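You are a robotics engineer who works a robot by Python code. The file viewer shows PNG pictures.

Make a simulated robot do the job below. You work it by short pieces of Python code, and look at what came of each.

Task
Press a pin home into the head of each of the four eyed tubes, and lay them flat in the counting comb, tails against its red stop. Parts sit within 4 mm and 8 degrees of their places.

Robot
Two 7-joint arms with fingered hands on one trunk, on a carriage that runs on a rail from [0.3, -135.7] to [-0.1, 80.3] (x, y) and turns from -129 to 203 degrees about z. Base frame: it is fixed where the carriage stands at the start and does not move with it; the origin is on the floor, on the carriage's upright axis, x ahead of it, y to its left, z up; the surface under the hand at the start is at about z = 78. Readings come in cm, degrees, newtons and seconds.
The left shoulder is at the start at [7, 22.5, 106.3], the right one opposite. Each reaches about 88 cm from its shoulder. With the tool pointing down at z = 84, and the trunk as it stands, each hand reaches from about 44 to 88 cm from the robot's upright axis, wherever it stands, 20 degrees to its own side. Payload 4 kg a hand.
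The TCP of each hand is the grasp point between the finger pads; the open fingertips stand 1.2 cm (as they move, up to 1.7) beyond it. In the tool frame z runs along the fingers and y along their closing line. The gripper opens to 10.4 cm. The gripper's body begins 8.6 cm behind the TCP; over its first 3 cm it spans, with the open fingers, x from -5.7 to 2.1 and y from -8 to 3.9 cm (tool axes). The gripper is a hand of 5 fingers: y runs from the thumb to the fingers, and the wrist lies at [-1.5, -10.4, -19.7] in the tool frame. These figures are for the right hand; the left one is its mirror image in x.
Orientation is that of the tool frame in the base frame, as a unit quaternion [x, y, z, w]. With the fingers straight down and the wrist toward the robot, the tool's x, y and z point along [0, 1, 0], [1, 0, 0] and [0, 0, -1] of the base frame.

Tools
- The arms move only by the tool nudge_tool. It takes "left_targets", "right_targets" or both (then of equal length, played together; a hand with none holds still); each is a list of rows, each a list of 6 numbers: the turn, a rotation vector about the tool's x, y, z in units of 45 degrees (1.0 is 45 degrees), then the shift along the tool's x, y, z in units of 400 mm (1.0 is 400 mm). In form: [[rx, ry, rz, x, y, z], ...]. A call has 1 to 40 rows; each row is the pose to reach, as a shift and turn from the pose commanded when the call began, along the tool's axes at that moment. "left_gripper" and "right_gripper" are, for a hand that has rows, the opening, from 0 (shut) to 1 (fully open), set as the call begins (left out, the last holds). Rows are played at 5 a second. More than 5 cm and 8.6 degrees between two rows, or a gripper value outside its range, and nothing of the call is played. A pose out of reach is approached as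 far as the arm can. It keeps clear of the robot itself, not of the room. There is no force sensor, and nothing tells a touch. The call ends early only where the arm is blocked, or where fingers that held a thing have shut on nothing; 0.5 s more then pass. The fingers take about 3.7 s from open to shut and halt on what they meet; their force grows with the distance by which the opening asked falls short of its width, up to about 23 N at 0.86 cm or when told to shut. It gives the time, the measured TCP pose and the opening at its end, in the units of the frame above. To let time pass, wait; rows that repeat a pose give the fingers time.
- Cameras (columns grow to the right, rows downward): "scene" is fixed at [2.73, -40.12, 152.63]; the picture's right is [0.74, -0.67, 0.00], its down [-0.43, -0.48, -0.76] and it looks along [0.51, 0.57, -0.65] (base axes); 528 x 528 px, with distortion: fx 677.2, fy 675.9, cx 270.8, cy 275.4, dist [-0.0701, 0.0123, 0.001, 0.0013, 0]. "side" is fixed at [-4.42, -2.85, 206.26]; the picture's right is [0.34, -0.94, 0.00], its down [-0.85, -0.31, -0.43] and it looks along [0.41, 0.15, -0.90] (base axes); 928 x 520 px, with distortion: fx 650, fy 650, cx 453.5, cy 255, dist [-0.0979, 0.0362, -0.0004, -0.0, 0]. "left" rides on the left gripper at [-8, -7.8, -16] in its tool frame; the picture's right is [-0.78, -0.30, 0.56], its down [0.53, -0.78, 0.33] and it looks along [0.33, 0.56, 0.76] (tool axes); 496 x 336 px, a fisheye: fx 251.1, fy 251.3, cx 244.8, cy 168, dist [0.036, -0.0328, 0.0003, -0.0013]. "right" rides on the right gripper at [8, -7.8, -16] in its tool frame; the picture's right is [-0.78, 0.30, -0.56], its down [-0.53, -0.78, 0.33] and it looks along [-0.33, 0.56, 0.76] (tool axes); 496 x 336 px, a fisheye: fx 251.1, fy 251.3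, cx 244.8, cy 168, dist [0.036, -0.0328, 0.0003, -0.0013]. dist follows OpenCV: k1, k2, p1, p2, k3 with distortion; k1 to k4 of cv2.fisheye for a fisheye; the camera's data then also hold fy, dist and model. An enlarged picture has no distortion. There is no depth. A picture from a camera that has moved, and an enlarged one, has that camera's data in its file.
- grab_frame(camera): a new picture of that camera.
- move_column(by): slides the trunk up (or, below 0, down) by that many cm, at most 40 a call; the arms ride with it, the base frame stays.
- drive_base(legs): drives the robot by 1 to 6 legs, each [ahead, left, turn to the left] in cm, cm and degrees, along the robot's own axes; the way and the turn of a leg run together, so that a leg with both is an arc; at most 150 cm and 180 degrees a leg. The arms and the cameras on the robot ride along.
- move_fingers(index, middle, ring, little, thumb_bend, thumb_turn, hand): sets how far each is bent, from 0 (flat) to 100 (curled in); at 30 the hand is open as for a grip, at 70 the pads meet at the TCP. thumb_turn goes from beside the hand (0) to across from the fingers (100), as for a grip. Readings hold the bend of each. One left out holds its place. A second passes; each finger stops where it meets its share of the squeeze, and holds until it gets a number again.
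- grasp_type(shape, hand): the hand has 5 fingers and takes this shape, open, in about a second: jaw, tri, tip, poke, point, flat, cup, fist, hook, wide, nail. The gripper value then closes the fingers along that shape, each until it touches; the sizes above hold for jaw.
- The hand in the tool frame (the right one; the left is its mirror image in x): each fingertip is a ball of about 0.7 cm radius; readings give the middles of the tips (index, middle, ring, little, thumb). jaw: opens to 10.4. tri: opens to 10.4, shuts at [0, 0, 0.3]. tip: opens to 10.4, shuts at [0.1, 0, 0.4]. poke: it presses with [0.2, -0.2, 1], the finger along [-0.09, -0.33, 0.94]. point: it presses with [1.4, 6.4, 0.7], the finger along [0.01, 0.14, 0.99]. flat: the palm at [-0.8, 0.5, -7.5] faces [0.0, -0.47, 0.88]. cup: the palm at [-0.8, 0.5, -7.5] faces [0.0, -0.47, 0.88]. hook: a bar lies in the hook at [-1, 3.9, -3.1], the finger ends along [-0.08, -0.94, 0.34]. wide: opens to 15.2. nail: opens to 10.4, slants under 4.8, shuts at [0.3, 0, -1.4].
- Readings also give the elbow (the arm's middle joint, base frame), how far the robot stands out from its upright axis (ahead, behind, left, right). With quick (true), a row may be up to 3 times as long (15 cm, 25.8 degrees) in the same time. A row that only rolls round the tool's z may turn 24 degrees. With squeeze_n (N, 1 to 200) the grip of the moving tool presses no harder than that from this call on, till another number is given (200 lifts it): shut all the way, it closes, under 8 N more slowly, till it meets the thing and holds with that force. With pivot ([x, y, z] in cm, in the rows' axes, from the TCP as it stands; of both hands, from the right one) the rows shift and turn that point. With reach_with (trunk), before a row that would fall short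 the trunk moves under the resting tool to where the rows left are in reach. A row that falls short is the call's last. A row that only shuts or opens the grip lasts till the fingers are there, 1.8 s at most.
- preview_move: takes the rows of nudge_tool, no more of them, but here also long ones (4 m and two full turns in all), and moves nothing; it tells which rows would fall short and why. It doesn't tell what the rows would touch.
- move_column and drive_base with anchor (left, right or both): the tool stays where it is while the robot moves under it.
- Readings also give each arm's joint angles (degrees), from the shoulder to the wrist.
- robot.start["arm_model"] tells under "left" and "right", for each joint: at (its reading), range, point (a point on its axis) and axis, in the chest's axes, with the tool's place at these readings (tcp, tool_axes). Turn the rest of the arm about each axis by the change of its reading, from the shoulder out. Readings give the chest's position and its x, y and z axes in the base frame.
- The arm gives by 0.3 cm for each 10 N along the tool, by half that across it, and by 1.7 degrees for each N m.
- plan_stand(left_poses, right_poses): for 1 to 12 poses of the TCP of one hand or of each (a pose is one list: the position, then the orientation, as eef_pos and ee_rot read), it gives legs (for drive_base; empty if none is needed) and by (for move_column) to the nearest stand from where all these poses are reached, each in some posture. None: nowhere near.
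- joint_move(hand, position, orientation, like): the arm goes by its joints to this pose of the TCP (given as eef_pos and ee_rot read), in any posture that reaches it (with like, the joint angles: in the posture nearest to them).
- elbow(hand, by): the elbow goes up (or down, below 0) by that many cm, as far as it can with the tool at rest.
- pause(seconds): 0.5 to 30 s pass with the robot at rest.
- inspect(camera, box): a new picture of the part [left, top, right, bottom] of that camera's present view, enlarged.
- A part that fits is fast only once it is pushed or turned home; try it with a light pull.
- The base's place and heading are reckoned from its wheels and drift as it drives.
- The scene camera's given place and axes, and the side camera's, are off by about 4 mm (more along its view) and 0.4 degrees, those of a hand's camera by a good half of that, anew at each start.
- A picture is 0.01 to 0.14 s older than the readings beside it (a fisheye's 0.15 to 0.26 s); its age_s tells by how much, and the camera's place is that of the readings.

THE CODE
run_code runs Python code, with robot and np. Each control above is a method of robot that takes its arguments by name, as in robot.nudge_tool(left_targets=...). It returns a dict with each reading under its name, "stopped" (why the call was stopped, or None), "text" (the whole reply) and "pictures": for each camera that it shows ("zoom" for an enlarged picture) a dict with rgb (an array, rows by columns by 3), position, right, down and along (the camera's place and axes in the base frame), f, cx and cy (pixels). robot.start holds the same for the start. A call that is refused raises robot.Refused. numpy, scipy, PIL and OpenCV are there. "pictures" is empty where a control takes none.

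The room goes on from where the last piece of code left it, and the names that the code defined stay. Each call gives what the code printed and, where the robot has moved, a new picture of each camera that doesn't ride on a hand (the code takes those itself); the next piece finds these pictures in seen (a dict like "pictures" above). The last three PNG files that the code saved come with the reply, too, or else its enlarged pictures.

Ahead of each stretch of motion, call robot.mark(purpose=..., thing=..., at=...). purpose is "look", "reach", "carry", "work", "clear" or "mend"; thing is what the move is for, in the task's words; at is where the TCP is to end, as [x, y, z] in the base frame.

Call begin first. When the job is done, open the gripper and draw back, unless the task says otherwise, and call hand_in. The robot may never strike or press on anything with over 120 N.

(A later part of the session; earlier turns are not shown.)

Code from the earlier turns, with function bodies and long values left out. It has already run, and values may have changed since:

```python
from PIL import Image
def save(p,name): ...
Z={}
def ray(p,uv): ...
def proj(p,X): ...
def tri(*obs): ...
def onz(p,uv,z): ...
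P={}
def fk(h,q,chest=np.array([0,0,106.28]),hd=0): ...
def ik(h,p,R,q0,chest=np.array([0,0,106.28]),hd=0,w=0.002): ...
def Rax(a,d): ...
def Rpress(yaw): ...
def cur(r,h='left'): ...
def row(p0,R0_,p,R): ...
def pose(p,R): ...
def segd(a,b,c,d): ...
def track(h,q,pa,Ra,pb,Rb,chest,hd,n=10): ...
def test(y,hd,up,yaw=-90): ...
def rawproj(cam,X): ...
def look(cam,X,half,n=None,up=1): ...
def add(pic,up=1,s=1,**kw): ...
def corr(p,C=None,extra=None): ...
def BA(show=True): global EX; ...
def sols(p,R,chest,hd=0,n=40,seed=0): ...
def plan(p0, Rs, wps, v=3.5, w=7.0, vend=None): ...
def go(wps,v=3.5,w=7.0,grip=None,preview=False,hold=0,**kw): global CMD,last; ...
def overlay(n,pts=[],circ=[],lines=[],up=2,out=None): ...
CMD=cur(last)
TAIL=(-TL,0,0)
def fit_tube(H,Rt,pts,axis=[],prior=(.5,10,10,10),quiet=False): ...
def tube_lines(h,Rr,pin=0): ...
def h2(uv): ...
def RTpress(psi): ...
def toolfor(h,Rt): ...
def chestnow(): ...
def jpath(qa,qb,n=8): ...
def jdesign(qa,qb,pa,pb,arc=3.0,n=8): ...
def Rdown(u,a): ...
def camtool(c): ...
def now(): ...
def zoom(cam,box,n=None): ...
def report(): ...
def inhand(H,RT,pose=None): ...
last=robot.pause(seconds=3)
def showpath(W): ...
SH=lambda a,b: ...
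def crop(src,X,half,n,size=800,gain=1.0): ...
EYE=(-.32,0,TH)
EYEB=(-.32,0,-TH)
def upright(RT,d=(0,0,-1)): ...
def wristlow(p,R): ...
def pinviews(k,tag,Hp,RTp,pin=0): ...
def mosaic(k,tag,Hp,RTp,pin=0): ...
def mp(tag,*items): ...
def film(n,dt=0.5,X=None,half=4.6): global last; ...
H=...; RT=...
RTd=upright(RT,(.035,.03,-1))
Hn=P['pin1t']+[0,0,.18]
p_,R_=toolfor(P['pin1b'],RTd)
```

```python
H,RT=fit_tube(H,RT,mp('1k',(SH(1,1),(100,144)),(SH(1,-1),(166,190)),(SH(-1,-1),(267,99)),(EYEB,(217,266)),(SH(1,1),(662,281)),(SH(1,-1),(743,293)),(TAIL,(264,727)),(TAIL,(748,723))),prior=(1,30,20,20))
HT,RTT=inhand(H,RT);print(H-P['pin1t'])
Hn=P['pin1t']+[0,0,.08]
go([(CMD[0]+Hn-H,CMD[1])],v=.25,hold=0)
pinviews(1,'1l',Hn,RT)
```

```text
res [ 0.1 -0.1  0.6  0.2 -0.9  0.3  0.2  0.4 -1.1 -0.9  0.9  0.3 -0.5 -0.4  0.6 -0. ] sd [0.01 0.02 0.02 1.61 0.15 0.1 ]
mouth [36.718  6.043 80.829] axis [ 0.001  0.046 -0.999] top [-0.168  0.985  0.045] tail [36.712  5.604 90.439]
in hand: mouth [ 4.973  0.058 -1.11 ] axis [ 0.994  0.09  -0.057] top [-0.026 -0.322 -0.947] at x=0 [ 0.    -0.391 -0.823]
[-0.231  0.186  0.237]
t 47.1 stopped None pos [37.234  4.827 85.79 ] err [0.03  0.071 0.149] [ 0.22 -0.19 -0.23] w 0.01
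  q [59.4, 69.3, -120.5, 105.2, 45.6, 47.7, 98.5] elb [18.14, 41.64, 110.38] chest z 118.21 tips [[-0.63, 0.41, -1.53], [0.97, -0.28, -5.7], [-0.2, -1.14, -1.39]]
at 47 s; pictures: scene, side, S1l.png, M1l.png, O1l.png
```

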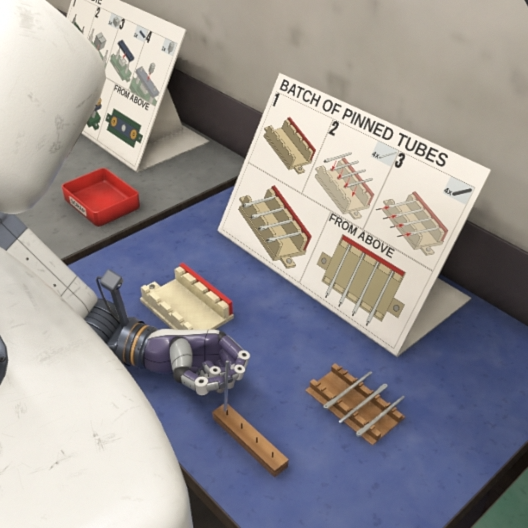

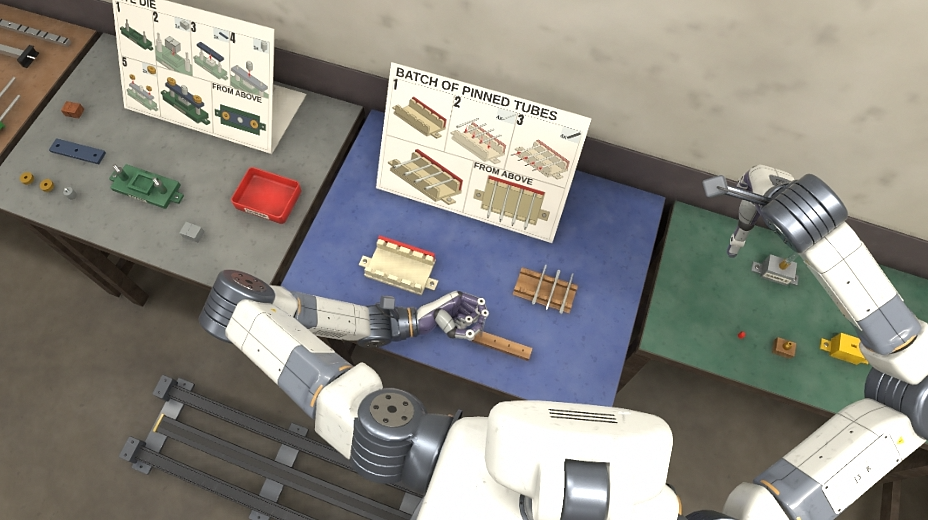

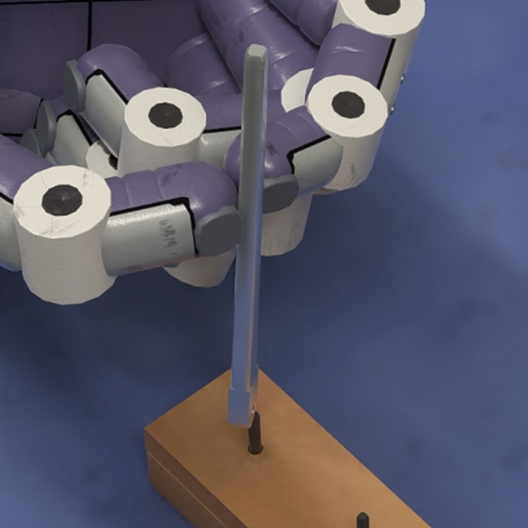

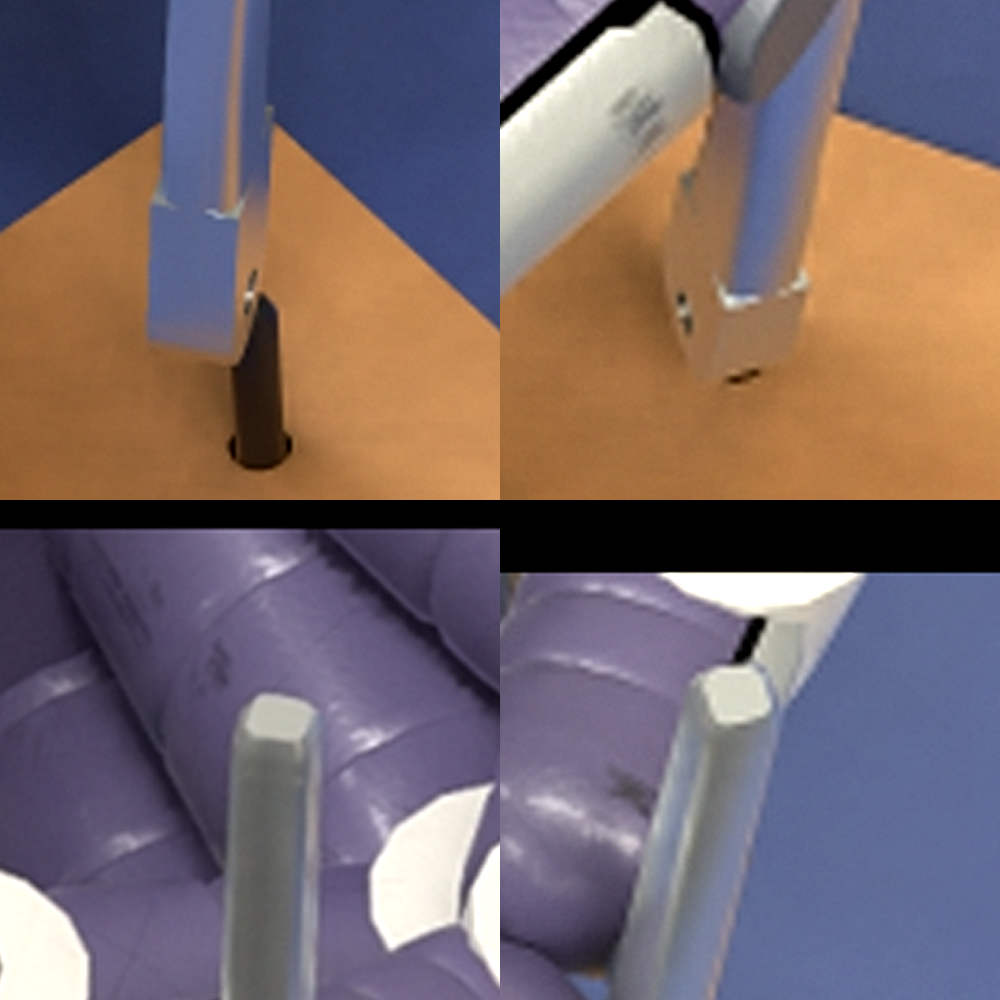

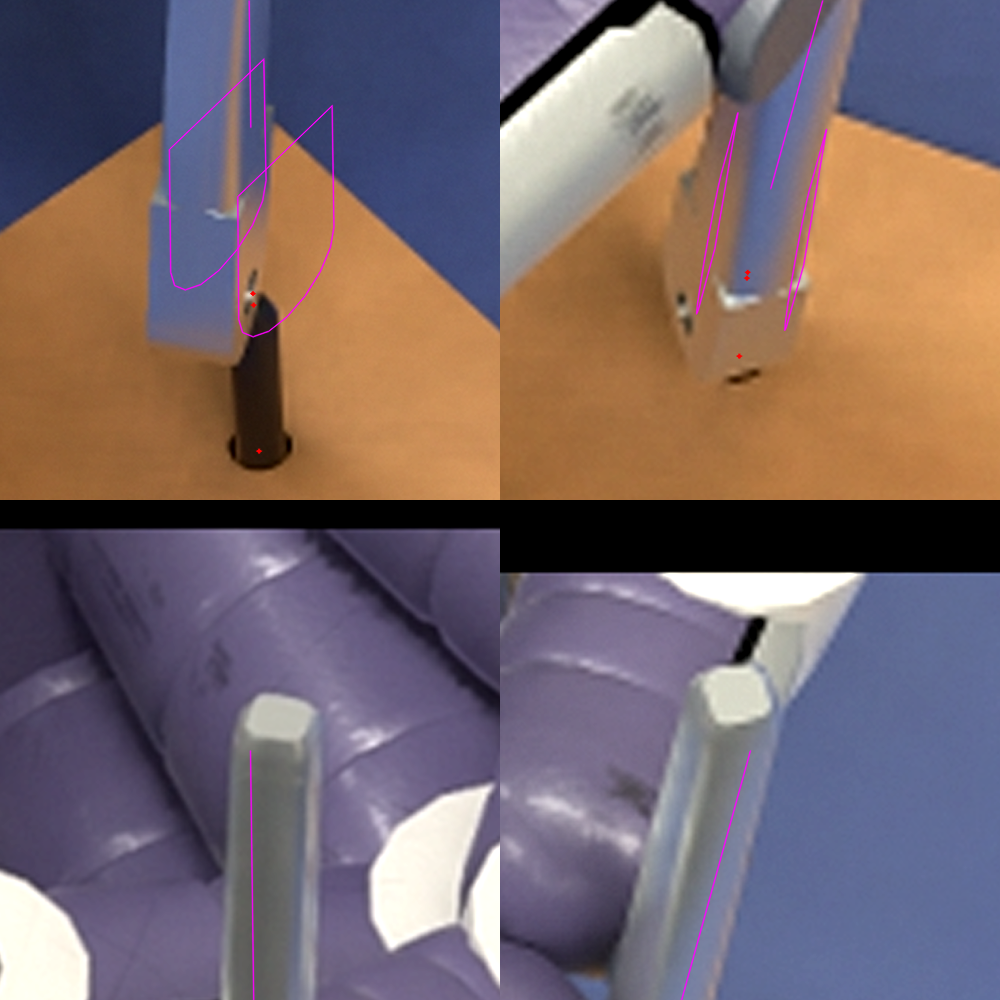

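```python
H,RT=fit_tube(Hn,RT,mp('1l',(SH(1,1),(150,203)),(SH(1,-1),(240,219)),(SH(-1,-1),(274,105)),(EYEB,(251,295)),(SH(1,1),(723,309)),(SH(1,-1),(808,287)),(SH(-1,1),(681,176)),(EYE,(684,313)),(TAIL,(277,718)),(TAIL,(735,695))),prior=(1,40,20,20))
HT,RTT=inhand(H,RT);print(H-P['pin1t'])
Hn=P['pin1t']+[0,0,.08]
go([(CMD[0]+Hn-H,CMD[1])],v=.35,hold=0)
pinviews(1,'1m',Hn,RT)
```

```text
res [-0.1 -0.  -0.6  0.4 -0.4  1.3 -0.3 -0.3  0.4 -0.6  0.5 -0.9 -0.2 -0.1  0.2 -0.2 -0.4 -0.2  0.4 -0.1] sd [0.01 0.01 0.02 1.18 0.11 0.11]
mouth [36.7    5.893 80.584] axis [-0.052  0.034 -0.998] top [-0.595  0.802  0.059] tail [37.204  5.564 90.185]
in hand: mouth [ 5.086 -0.184 -1.108] axis [ 0.999  0.039 -0.038] top [ 0.002 -0.714 -0.7  ] at x=0 [ 0.    -0.385 -0.914]
[-0.249  0.035 -0.009]
t 47.5 stopped None pos [37.442  4.755 85.958] err [-0.012  0.034  0.227] [ 0.24 -0.23 -0.16] w 0.01
  q [59.6, 69.4, -120.4, 105.2, 45.5, 47.5, 98.8] elb [18.14, 41.64, 110.38] chest z 118.21 tips [[-0.51, 0.43, -1.48], [0.97, -0.28, -5.7], [-0.2, -1.14, -1.39]]
at 48 s; pictures: scene, side, S1m.png, M1m.png, O1m.png
```

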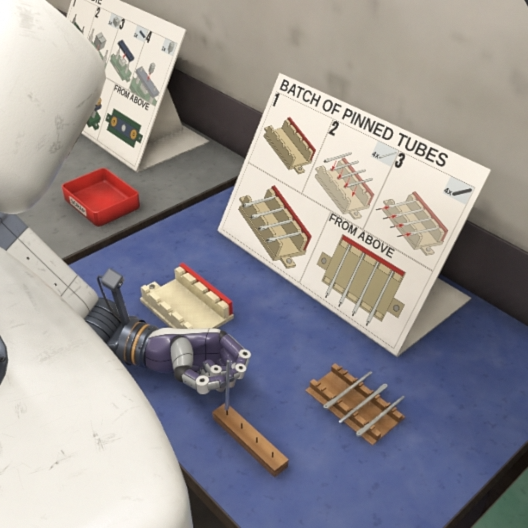

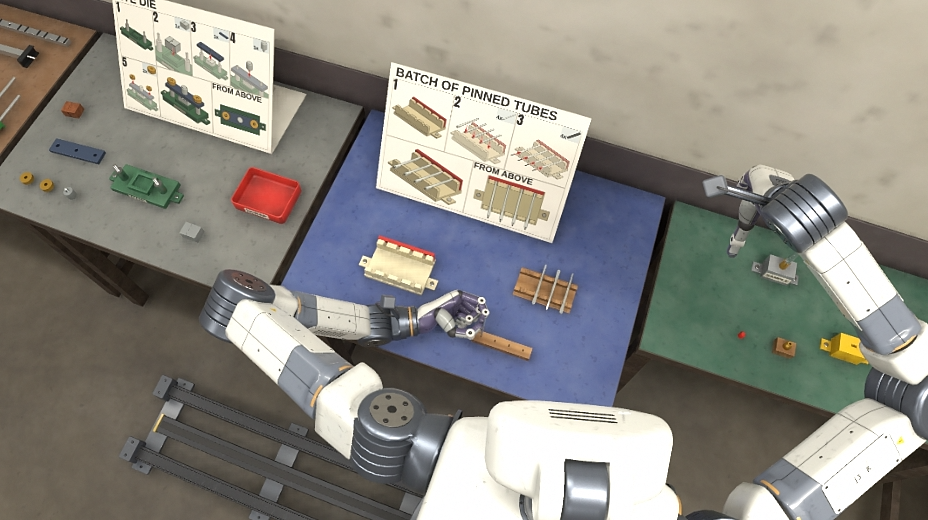

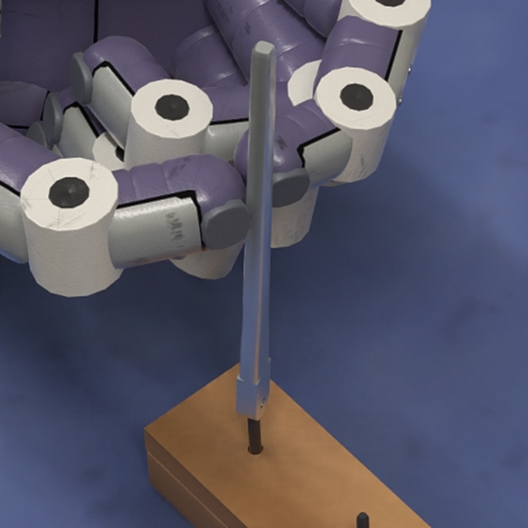

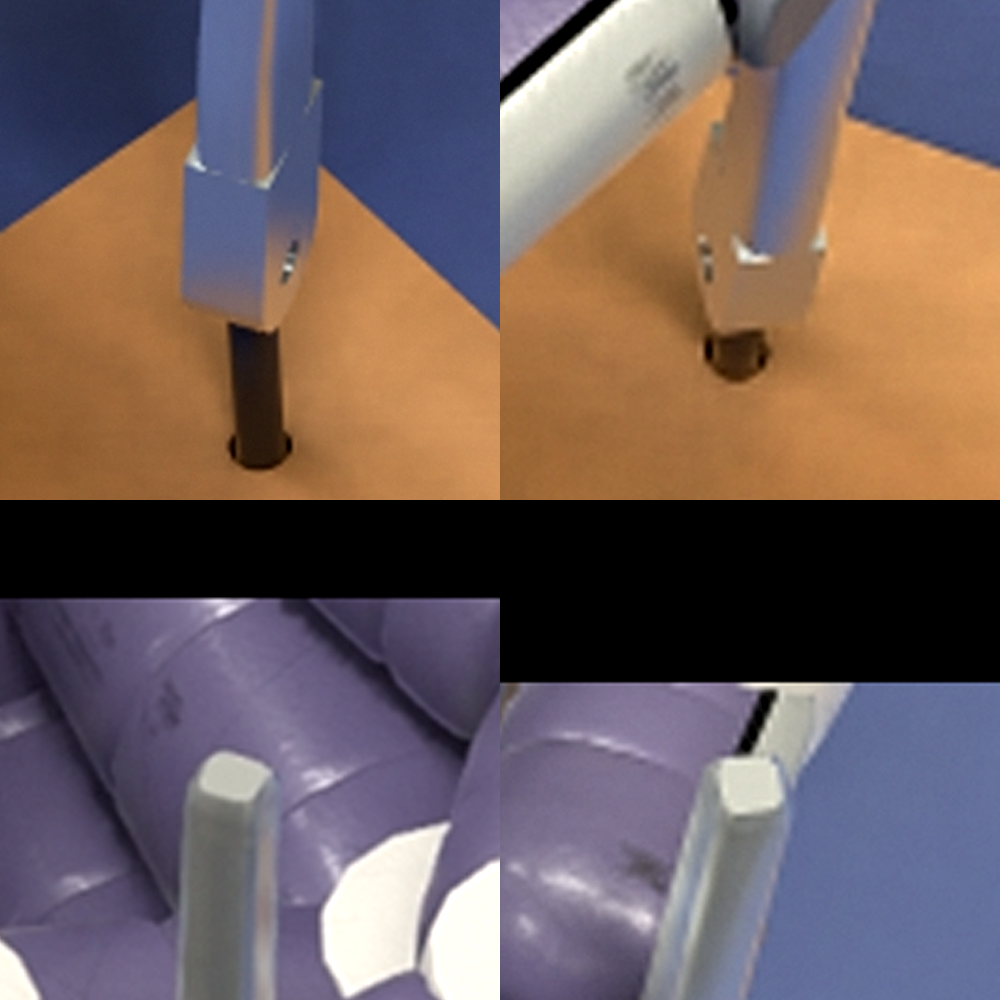

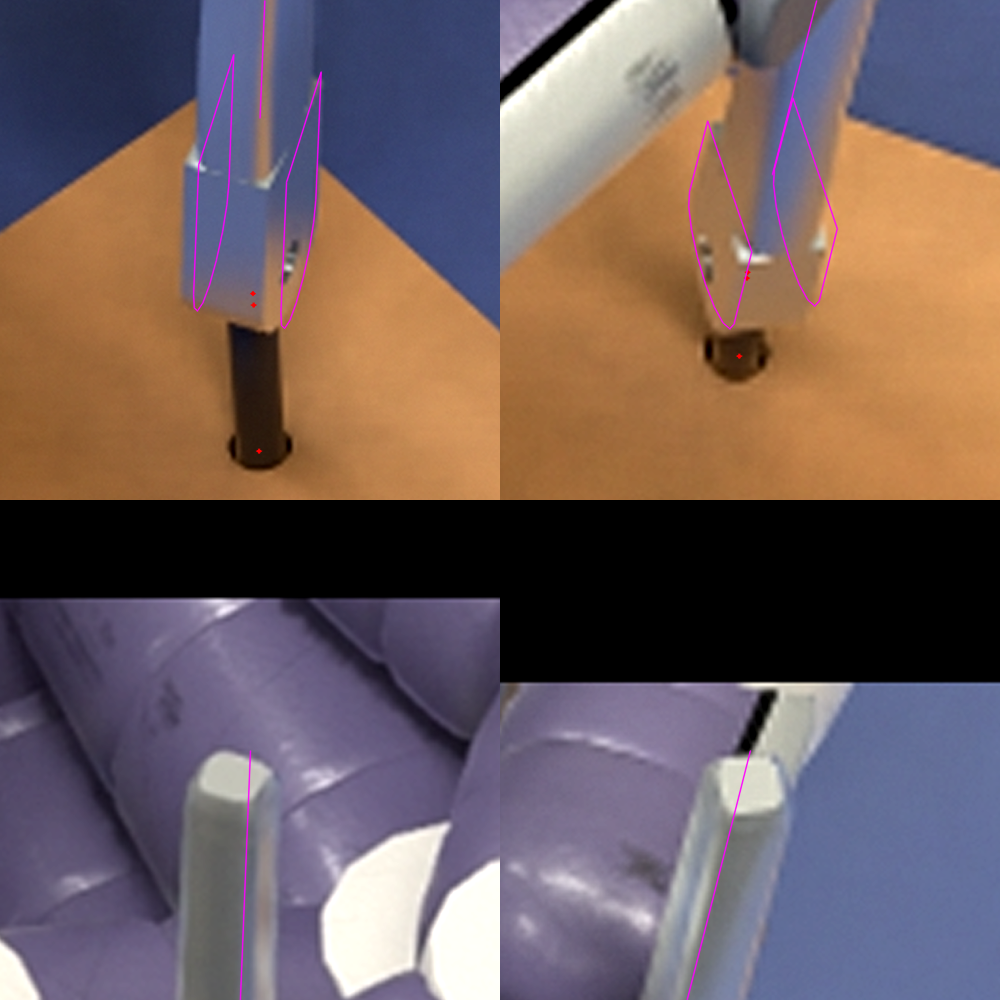

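```python
go([(CMD[0]+[0,0,-.45],CMD[1])],v=.25,hold=0)
Hn=Hn+[0,0,-.45]
pinviews(1,'1n',Hn,RT)
```

```text
t 48.4 stopped None pos [37.472  4.86  85.427] err [0.018 0.139 0.146] [ 0.19 -0.16 -0.26] w 0.01
  q [59.1, 68.7, -120.2, 104.4, 45.8, 47.8, 98.6] elb [18.65, 41.34, 110.28] chest z 118.21 tips [[-0.38, 0.54, -1.32], [0.97, -0.28, -5.7], [-0.3, -1.08, -1.47]]
at 49 s; pictures: scene, side, S1n.png, M1n.png, O1n.png
```

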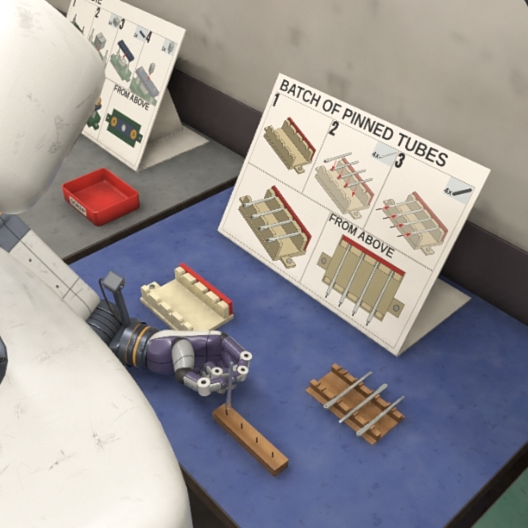

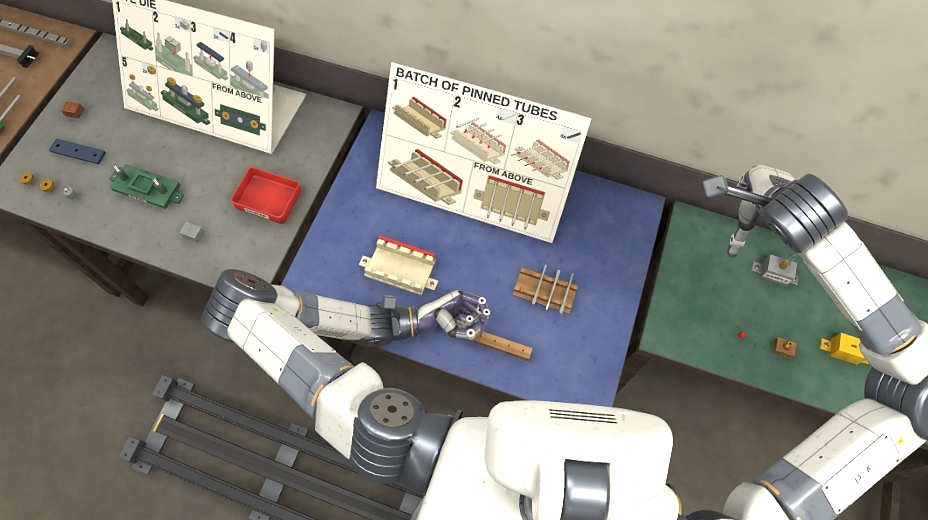

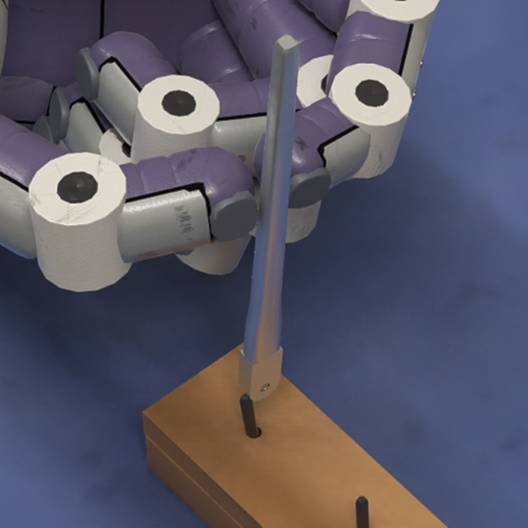

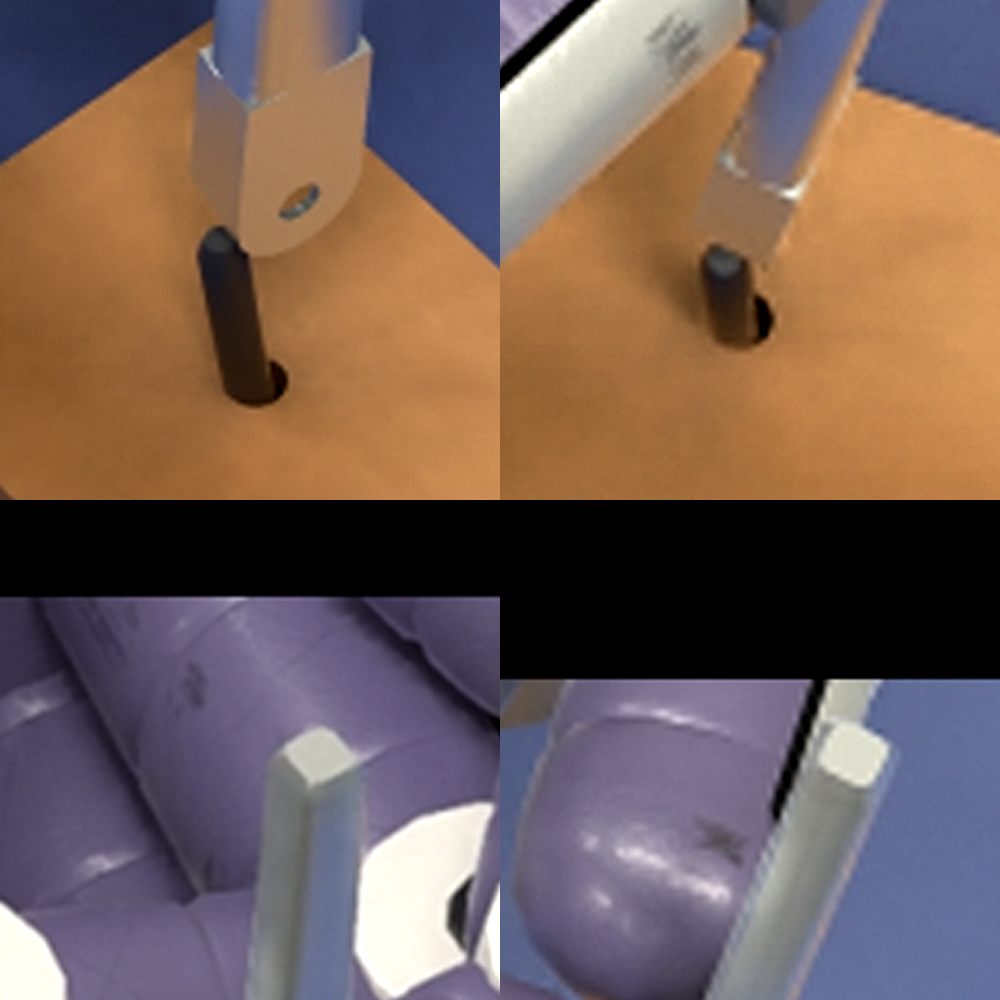

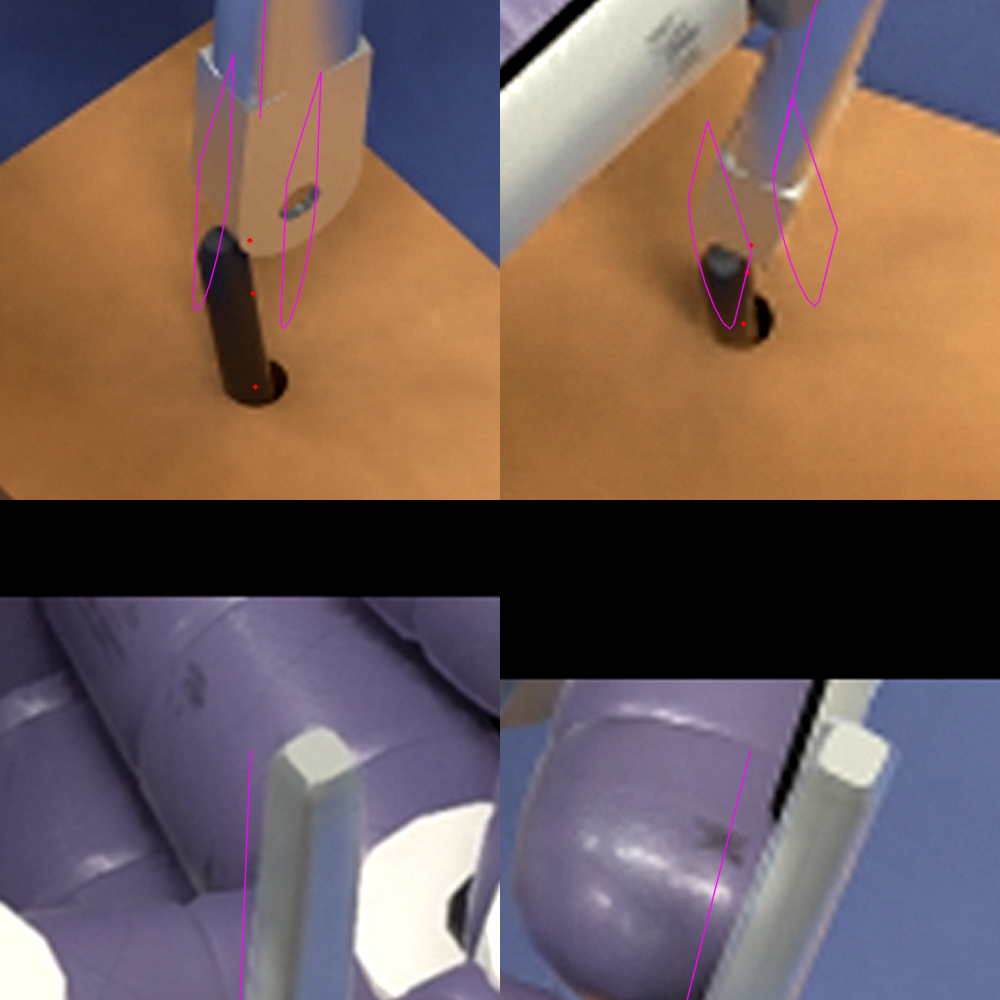

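```python
robot.mark(purpose='mend',thing='pin into first eyed tube',at=list(CMD[0]+[0,0,.6]))
go([(CMD[0]+[0,0,.3],CMD[1]),(CMD[0]+[-.4,.15,.65],CMD[1])],v=.3,hold=3,squeeze_n=3)
ims=[look('scene',P['pin1t']+[0,0,4.4],4.6)['rgb'][:,150:400]]
for i in range(3):
    go([CMD],hold=3);ims.append(look('scene',P['pin1t']+[0,0,4.4],4.6)['rgb'][:,150:400])
Image.fromarray(np.hstack(ims)).save('film.png')
```

```text
t 50.2 stopped None pos [36.991  4.921 86.241] err [-0.063  0.05   0.31 ] [ 0.25 -0.16 -0.09] w 0.04
  q [59.4, 70.2, -120.3, 106.1, 45.2, 47.3, 98.6] elb [17.89, 42.04, 110.8] chest z 118.21 tips [[-0.4, 0.66, -1.33], [0.95, -0.32, -5.31], [-0.21, -1.02, -1.58]]
t 51.1 stopped None pos [36.999  4.908 86.245] err [-0.055  0.037  0.314] [ 0.24 -0.17 -0.1 ] w 0.04
  q [59.4, 70.1, -120.3, 106.1, 45.2, 47.3, 98.6] elb [17.89, 42.04, 110.8] chest z 118.21 tips [[-0.4, 0.66, -1.33], [0.95, -0.32, -5.31], [-0.21, -1.02, -1.58]]
t 52.2 stopped None pos [37.     4.919 86.244] err [-0.054  0.048  0.313] [ 0.24 -0.17 -0.1 ] w 0.04
  q [59.4, 70.2, -120.3, 106.1, 45.2, 47.3, 98.6] elb [17.89, 42.04, 110.8] chest z 118.21 tips [[-0.4, 0.66, -1.33], [0.95, -0.32, -5.31], [-0.17, -0.97, -1.53]]
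t 53.1 stopped None pos [37.     4.919 86.244] err [-0.054  0.048  0.313] [ 0.24 -0.17 -0.1 ] w 0.0
  q [59.4, 70.2, -120.3, 106.1, 45.2, 47.3, 98.6] elb [17.89, 42.04, 110.8] chest z 118.21 tips [[-0.39, 0.52, -1.34], [0.95, -0.32, -5.31], [-0.3, -1.14, -1.39]]
at 53 s; pictures: scene, side, film.png
```

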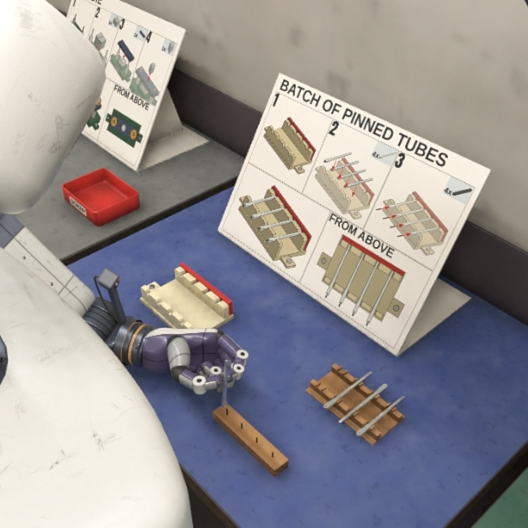

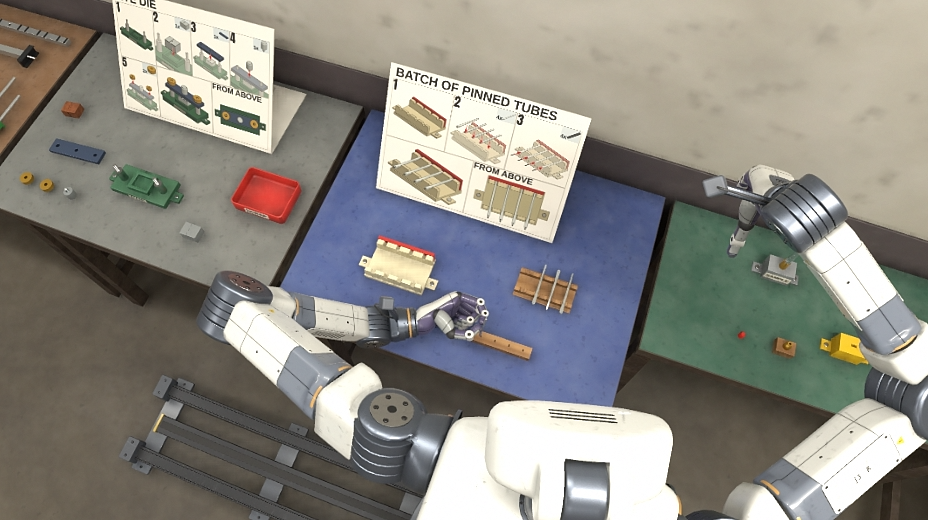

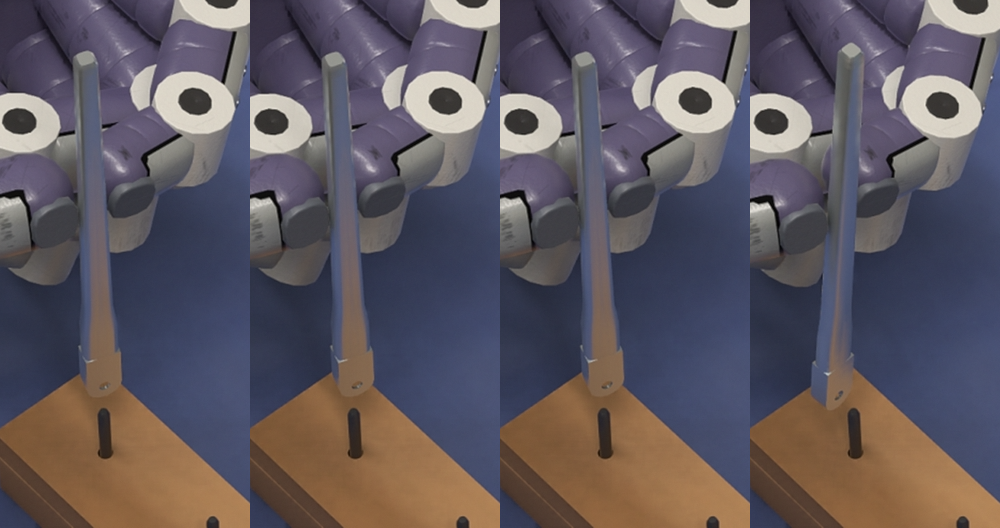

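```python
pinviews(1,'1o',P['pin1t']+[0,0,.3],RT)
last=robot.pause(seconds=3.1);report()
pinviews(1,'1p',P['pin1t']+[0,0,.3],RTpress(-100))
save(dict(rgb=np.array(Image.open('M1o.png'))[:500]),'prev.png');save(dict(rgb=np.array(Image.open('M1p.png'))),'M1p.png')
```

```text
t 56.2 stopped None pos [36.999  4.919 86.244] err [-0.055  0.048  0.313] [ 0.24 -0.17 -0.1 ] w 0.08
  q [59.4, 70.2, -120.3, 106.1, 45.2, 47.3, 98.6] elb [17.89, 42.04, 110.8] chest z 118.21 tips [[-0.42, 0.53, -1.34], [0.95, -0.32, -5.31], [-0.23, -1.04, -1.62]]
at 56 s; pictures: scene, side, O1p.png, prev.png, M1p.png
```

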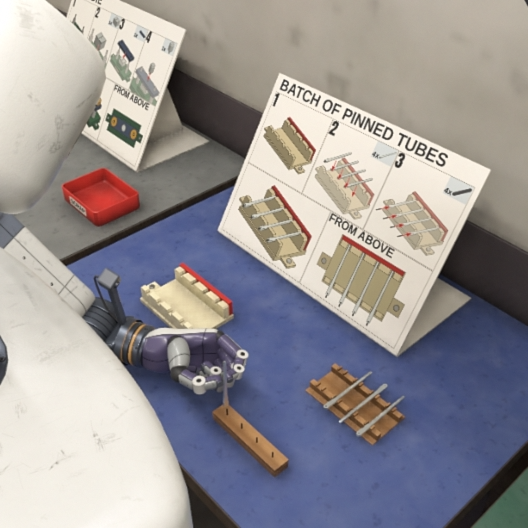

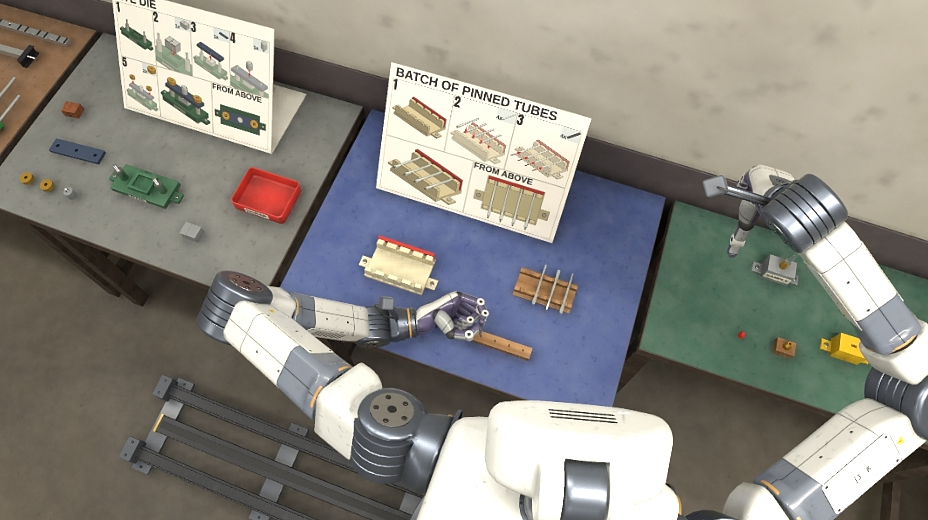

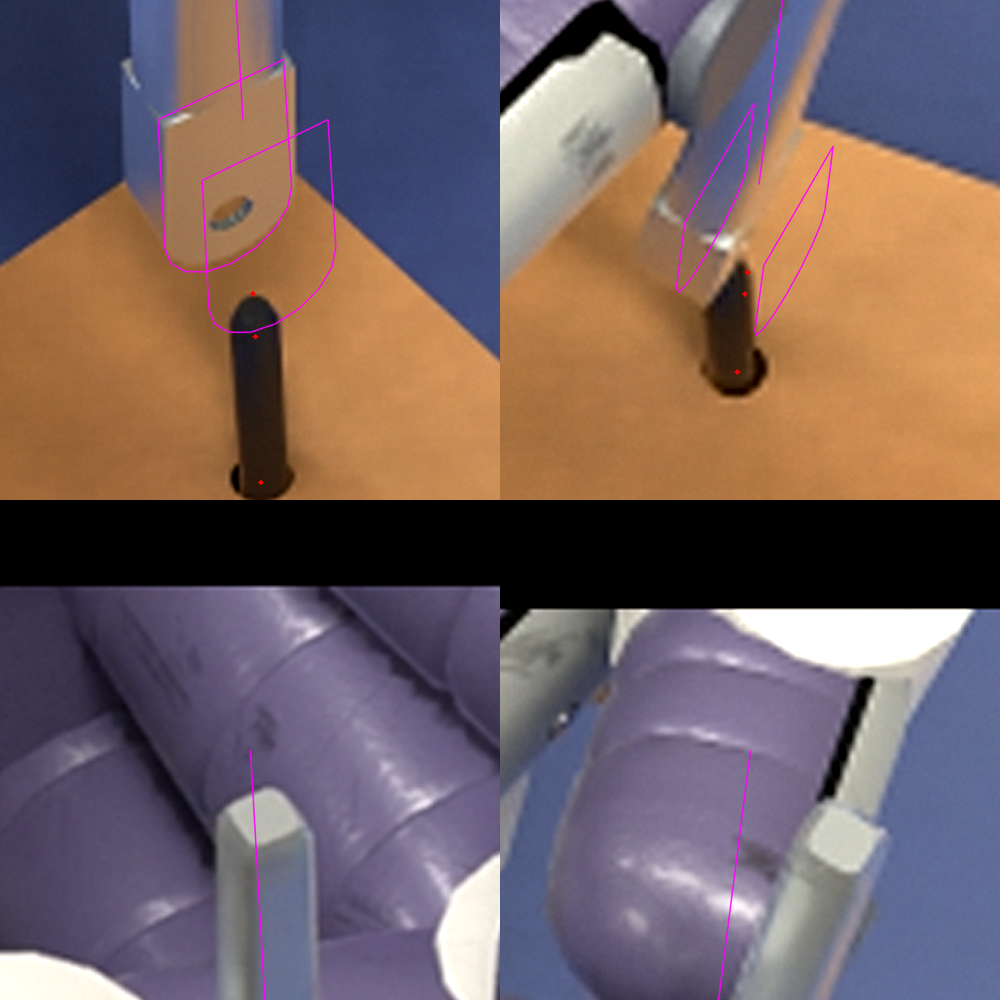

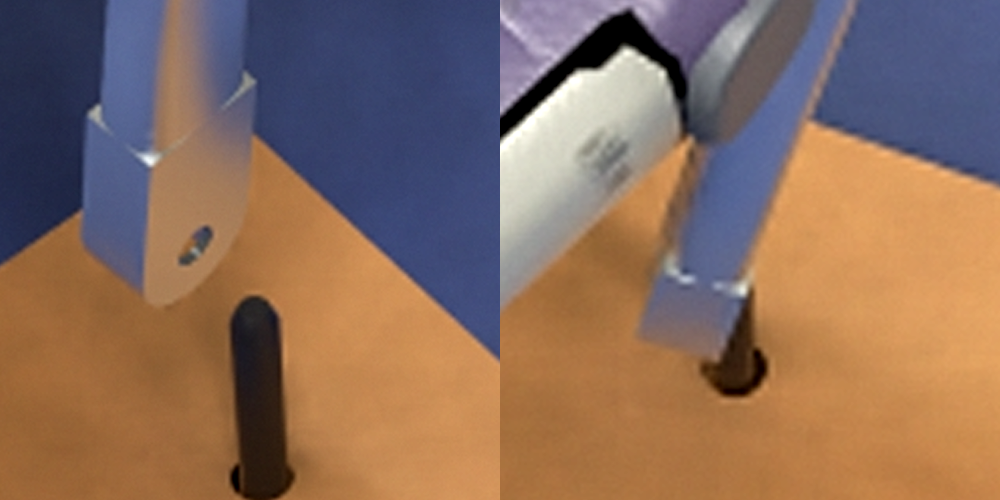

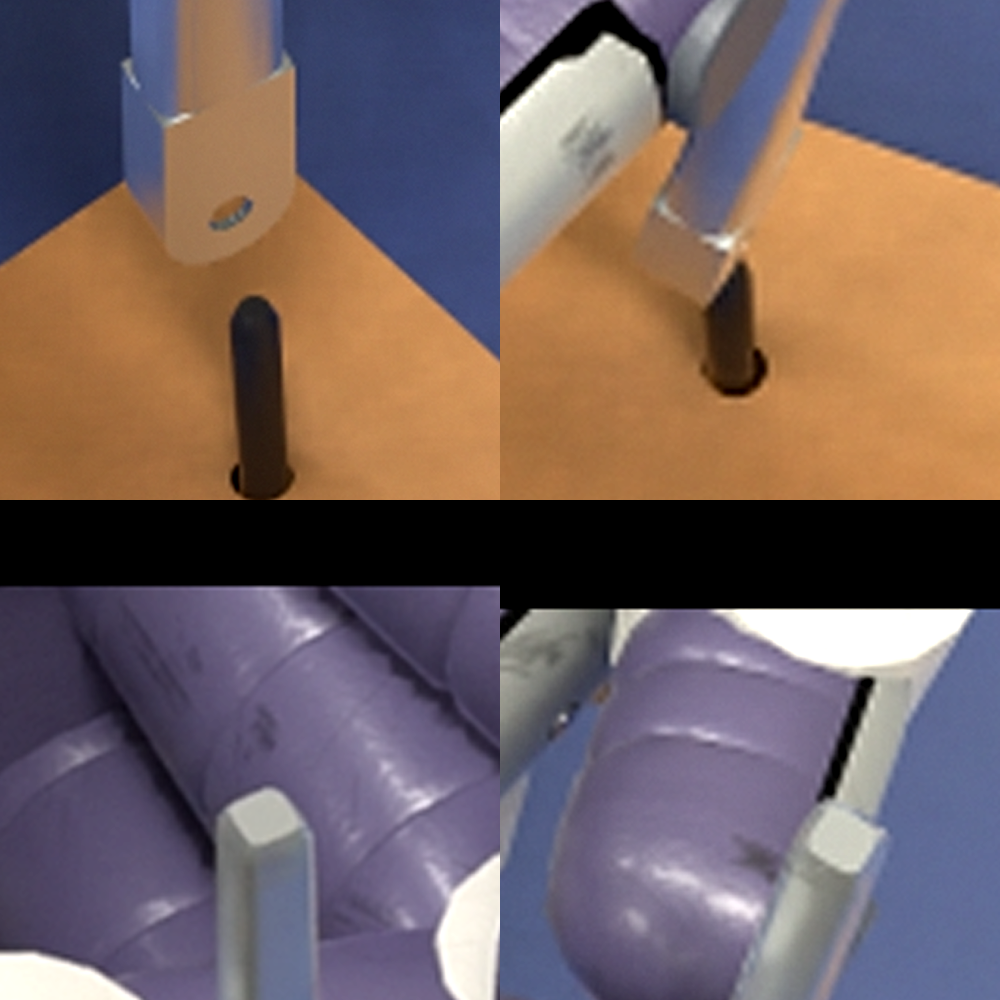

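```python
H,RT=fit_tube(P['pin1t']+[0,0,.3],RTpress(-100),mp('1p',(SH(1,1),(122,61)),(SH(1,-1),(163,128)),(SH(-1,-1),(295,68)),(EYEB,(231,214)),(SH(1,1),(653,204)),(SH(1,-1),(731,252)),(SH(-1,-1),(803,131)),(TAIL,(265,816)),(TAIL,(843,839))),prior=(1,40,20,20))
HT,RTT=inhand(H,RT)
pt=onz(corr(Z['a1p']),(255,311),P['pin1t'][2]);print('pin tip',pt-P['pin1t'],proj(corr(Z['b1p']),pt),H-pt)
Hn=pt+[0,0,.1]
go([(CMD[0]+Hn-H,CMD[1])],v=.4,hold=0)
pinviews(1,'1q',Hn,RT)
```

```text
res [ 0.1  0.4  0.4  0.1 -0.6  0.2  0.  -0.1 -0.  -0.2 -0.1 -0.5  0.   0.2 -0.3 -0.3  0.4  0.1] sd [0.01 0.01 0.02 1.24 0.1  0.1 ]
mouth [36.91   6.08  81.212] axis [ 0.033  0.08  -0.996] top [0.196 0.977 0.085] tail [36.597  5.314 90.796]
in hand: mouth [ 4.714  0.126 -1.23 ] axis [ 0.989  0.116 -0.096] top [-0.1    0.034 -0.994] at x=0 [ 0.    -0.426 -0.773]
pin tip [0.089 0.115 0.   ] [226.331 266.937] [-0.129  0.108  0.619]
t 57.1 stopped None pos [37.228  4.817 85.672] err [0.045 0.053 0.261] [ 0.15 -0.18 -0.21] w 0.08
  q [58.9, 69.3, -120.1, 105.1, 45.5, 47.7, 98.5] elb [18.12, 41.54, 110.58] chest z 118.21 tips [[-0.42, 0.53, -1.34], [0.95, -0.32, -5.31], [-0.23, -1.04, -1.62]]
at 57 s; pictures: scene, side, S1q.png, M1q.png, O1q.png
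```

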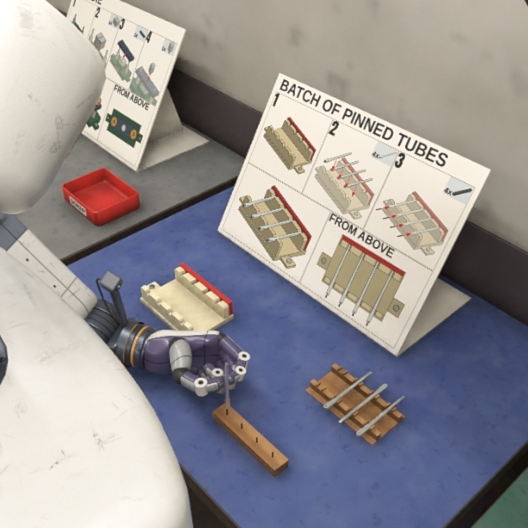

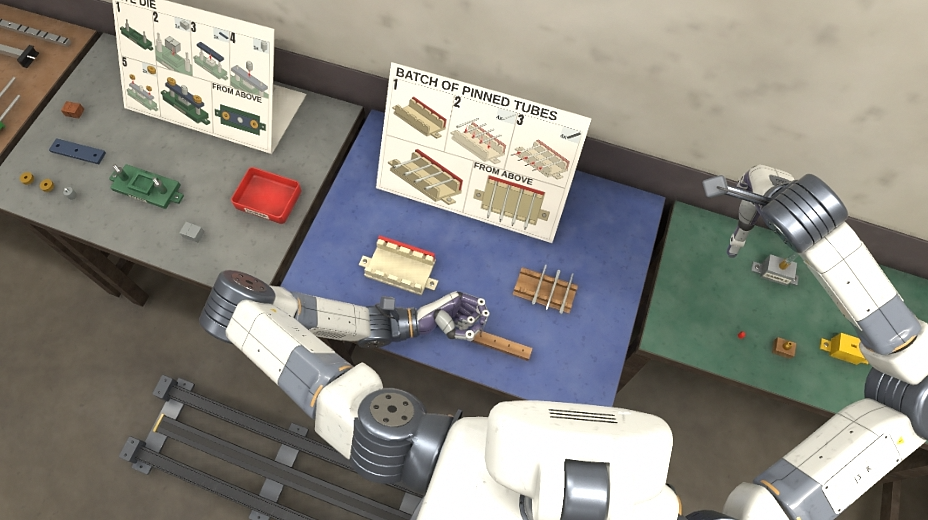

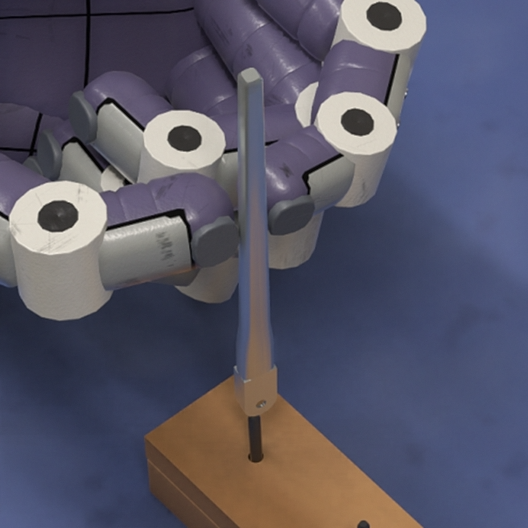

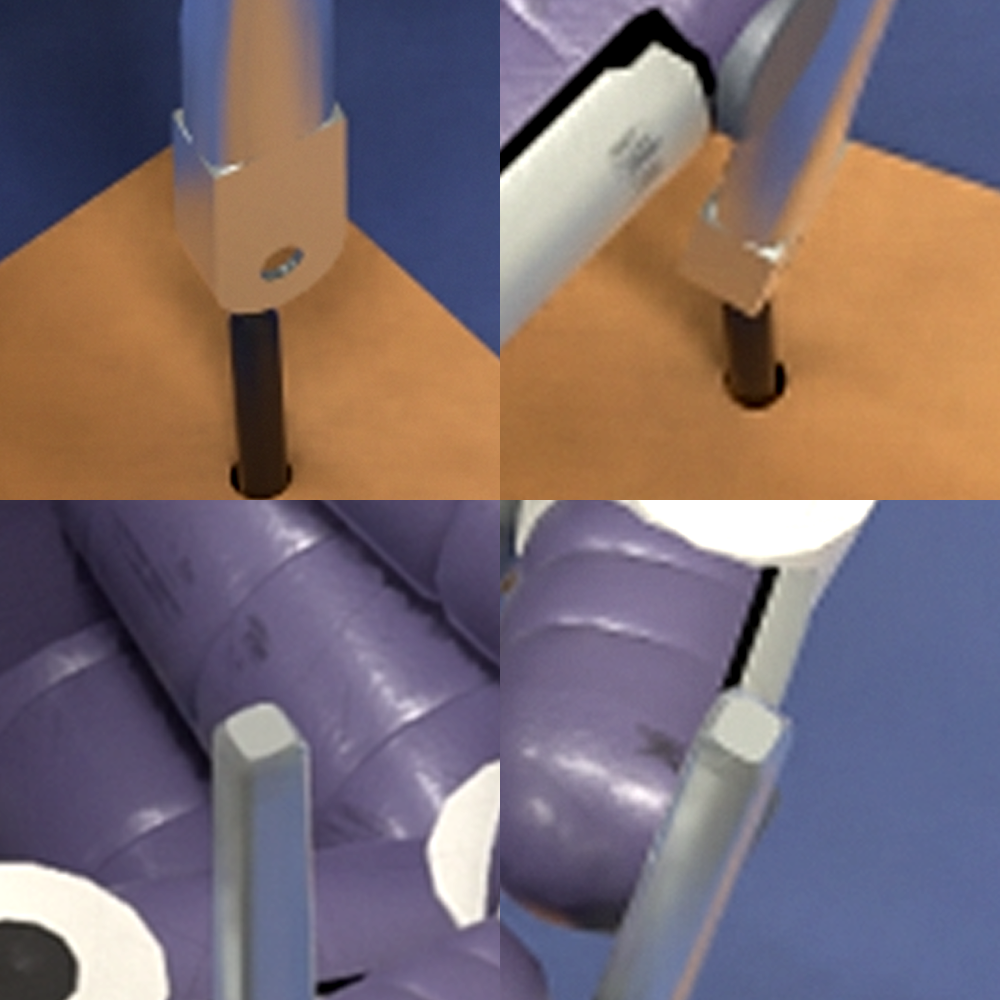

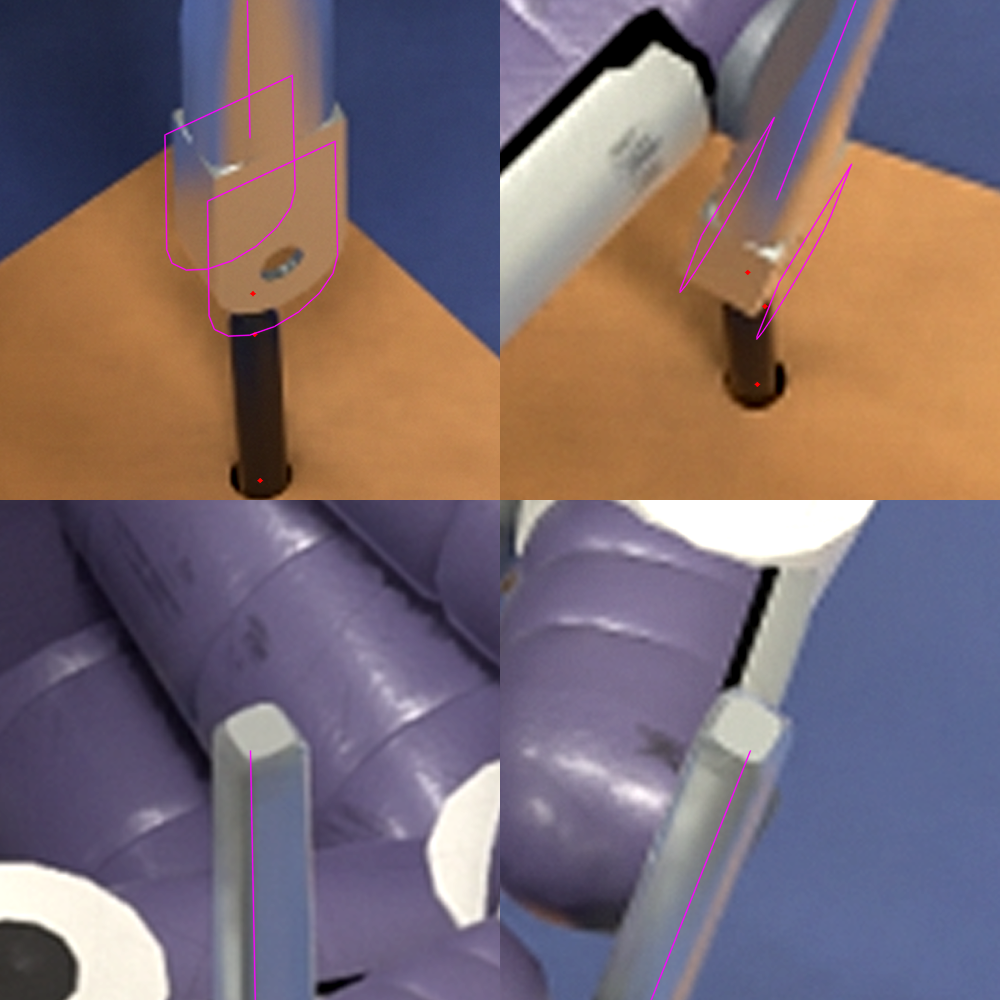

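```python
H,RT=fit_tube(Hn,RT,mp('1q',(SH(1,1),(173,111)),(SH(1,-1),(215,179)),(SH(-1,-1),(346,118)),(EYEB,(282,263)),(SH(1,1),(699,215)),(SH(1,-1),(776,263)),(SH(-1,-1),(849,142)),(TAIL,(259,731)),(TAIL,(747,728))),prior=(1,40,20,20))
print(H-pt)
d=pt-H;d[2]=-.06
go([(CMD[0]+d,CMD[1]),(CMD[0]+d+[-.02,-.03,-.55],CMD[1])],v=.22,hold=0)
Hn=H+d+[-.02,-.03,-.55]
pinviews(1,'1r',Hn,RT)
```

```text
res [-0.1  0.5  0.1  0.1 -0.8  0.4 -0.2  0.2  0.1 -0.5  0.2 -0.8  0.1 -0.1 -0.3 -0.3  0.4  0.1] sd [0.01 0.01 0.02 1.24 0.1  0.1 ]
mouth [37.117  6.009 80.741] axis [ 0.033  0.08  -0.996] top [0.195 0.977 0.085] tail [36.801  5.241 90.325]
[0.078 0.036 0.148]
t 58.5 stopped None pos [36.945  4.837 85.076] err [-0.14   0.14   0.274] [ 0.2  -0.18 -0.19] w 0.07
  q [58.0, 68.6, -120.0, 104.2, 45.7, 48.3, 97.9] elb [18.01, 41.51, 109.88] chest z 118.21 tips [[-0.42, 0.53, -1.34], [0.95, -0.32, -5.31], [-0.27, -1.14, -1.45]]
at 59 s; pictures: scene, side, S1r.png, M1r.png, O1r.png
```

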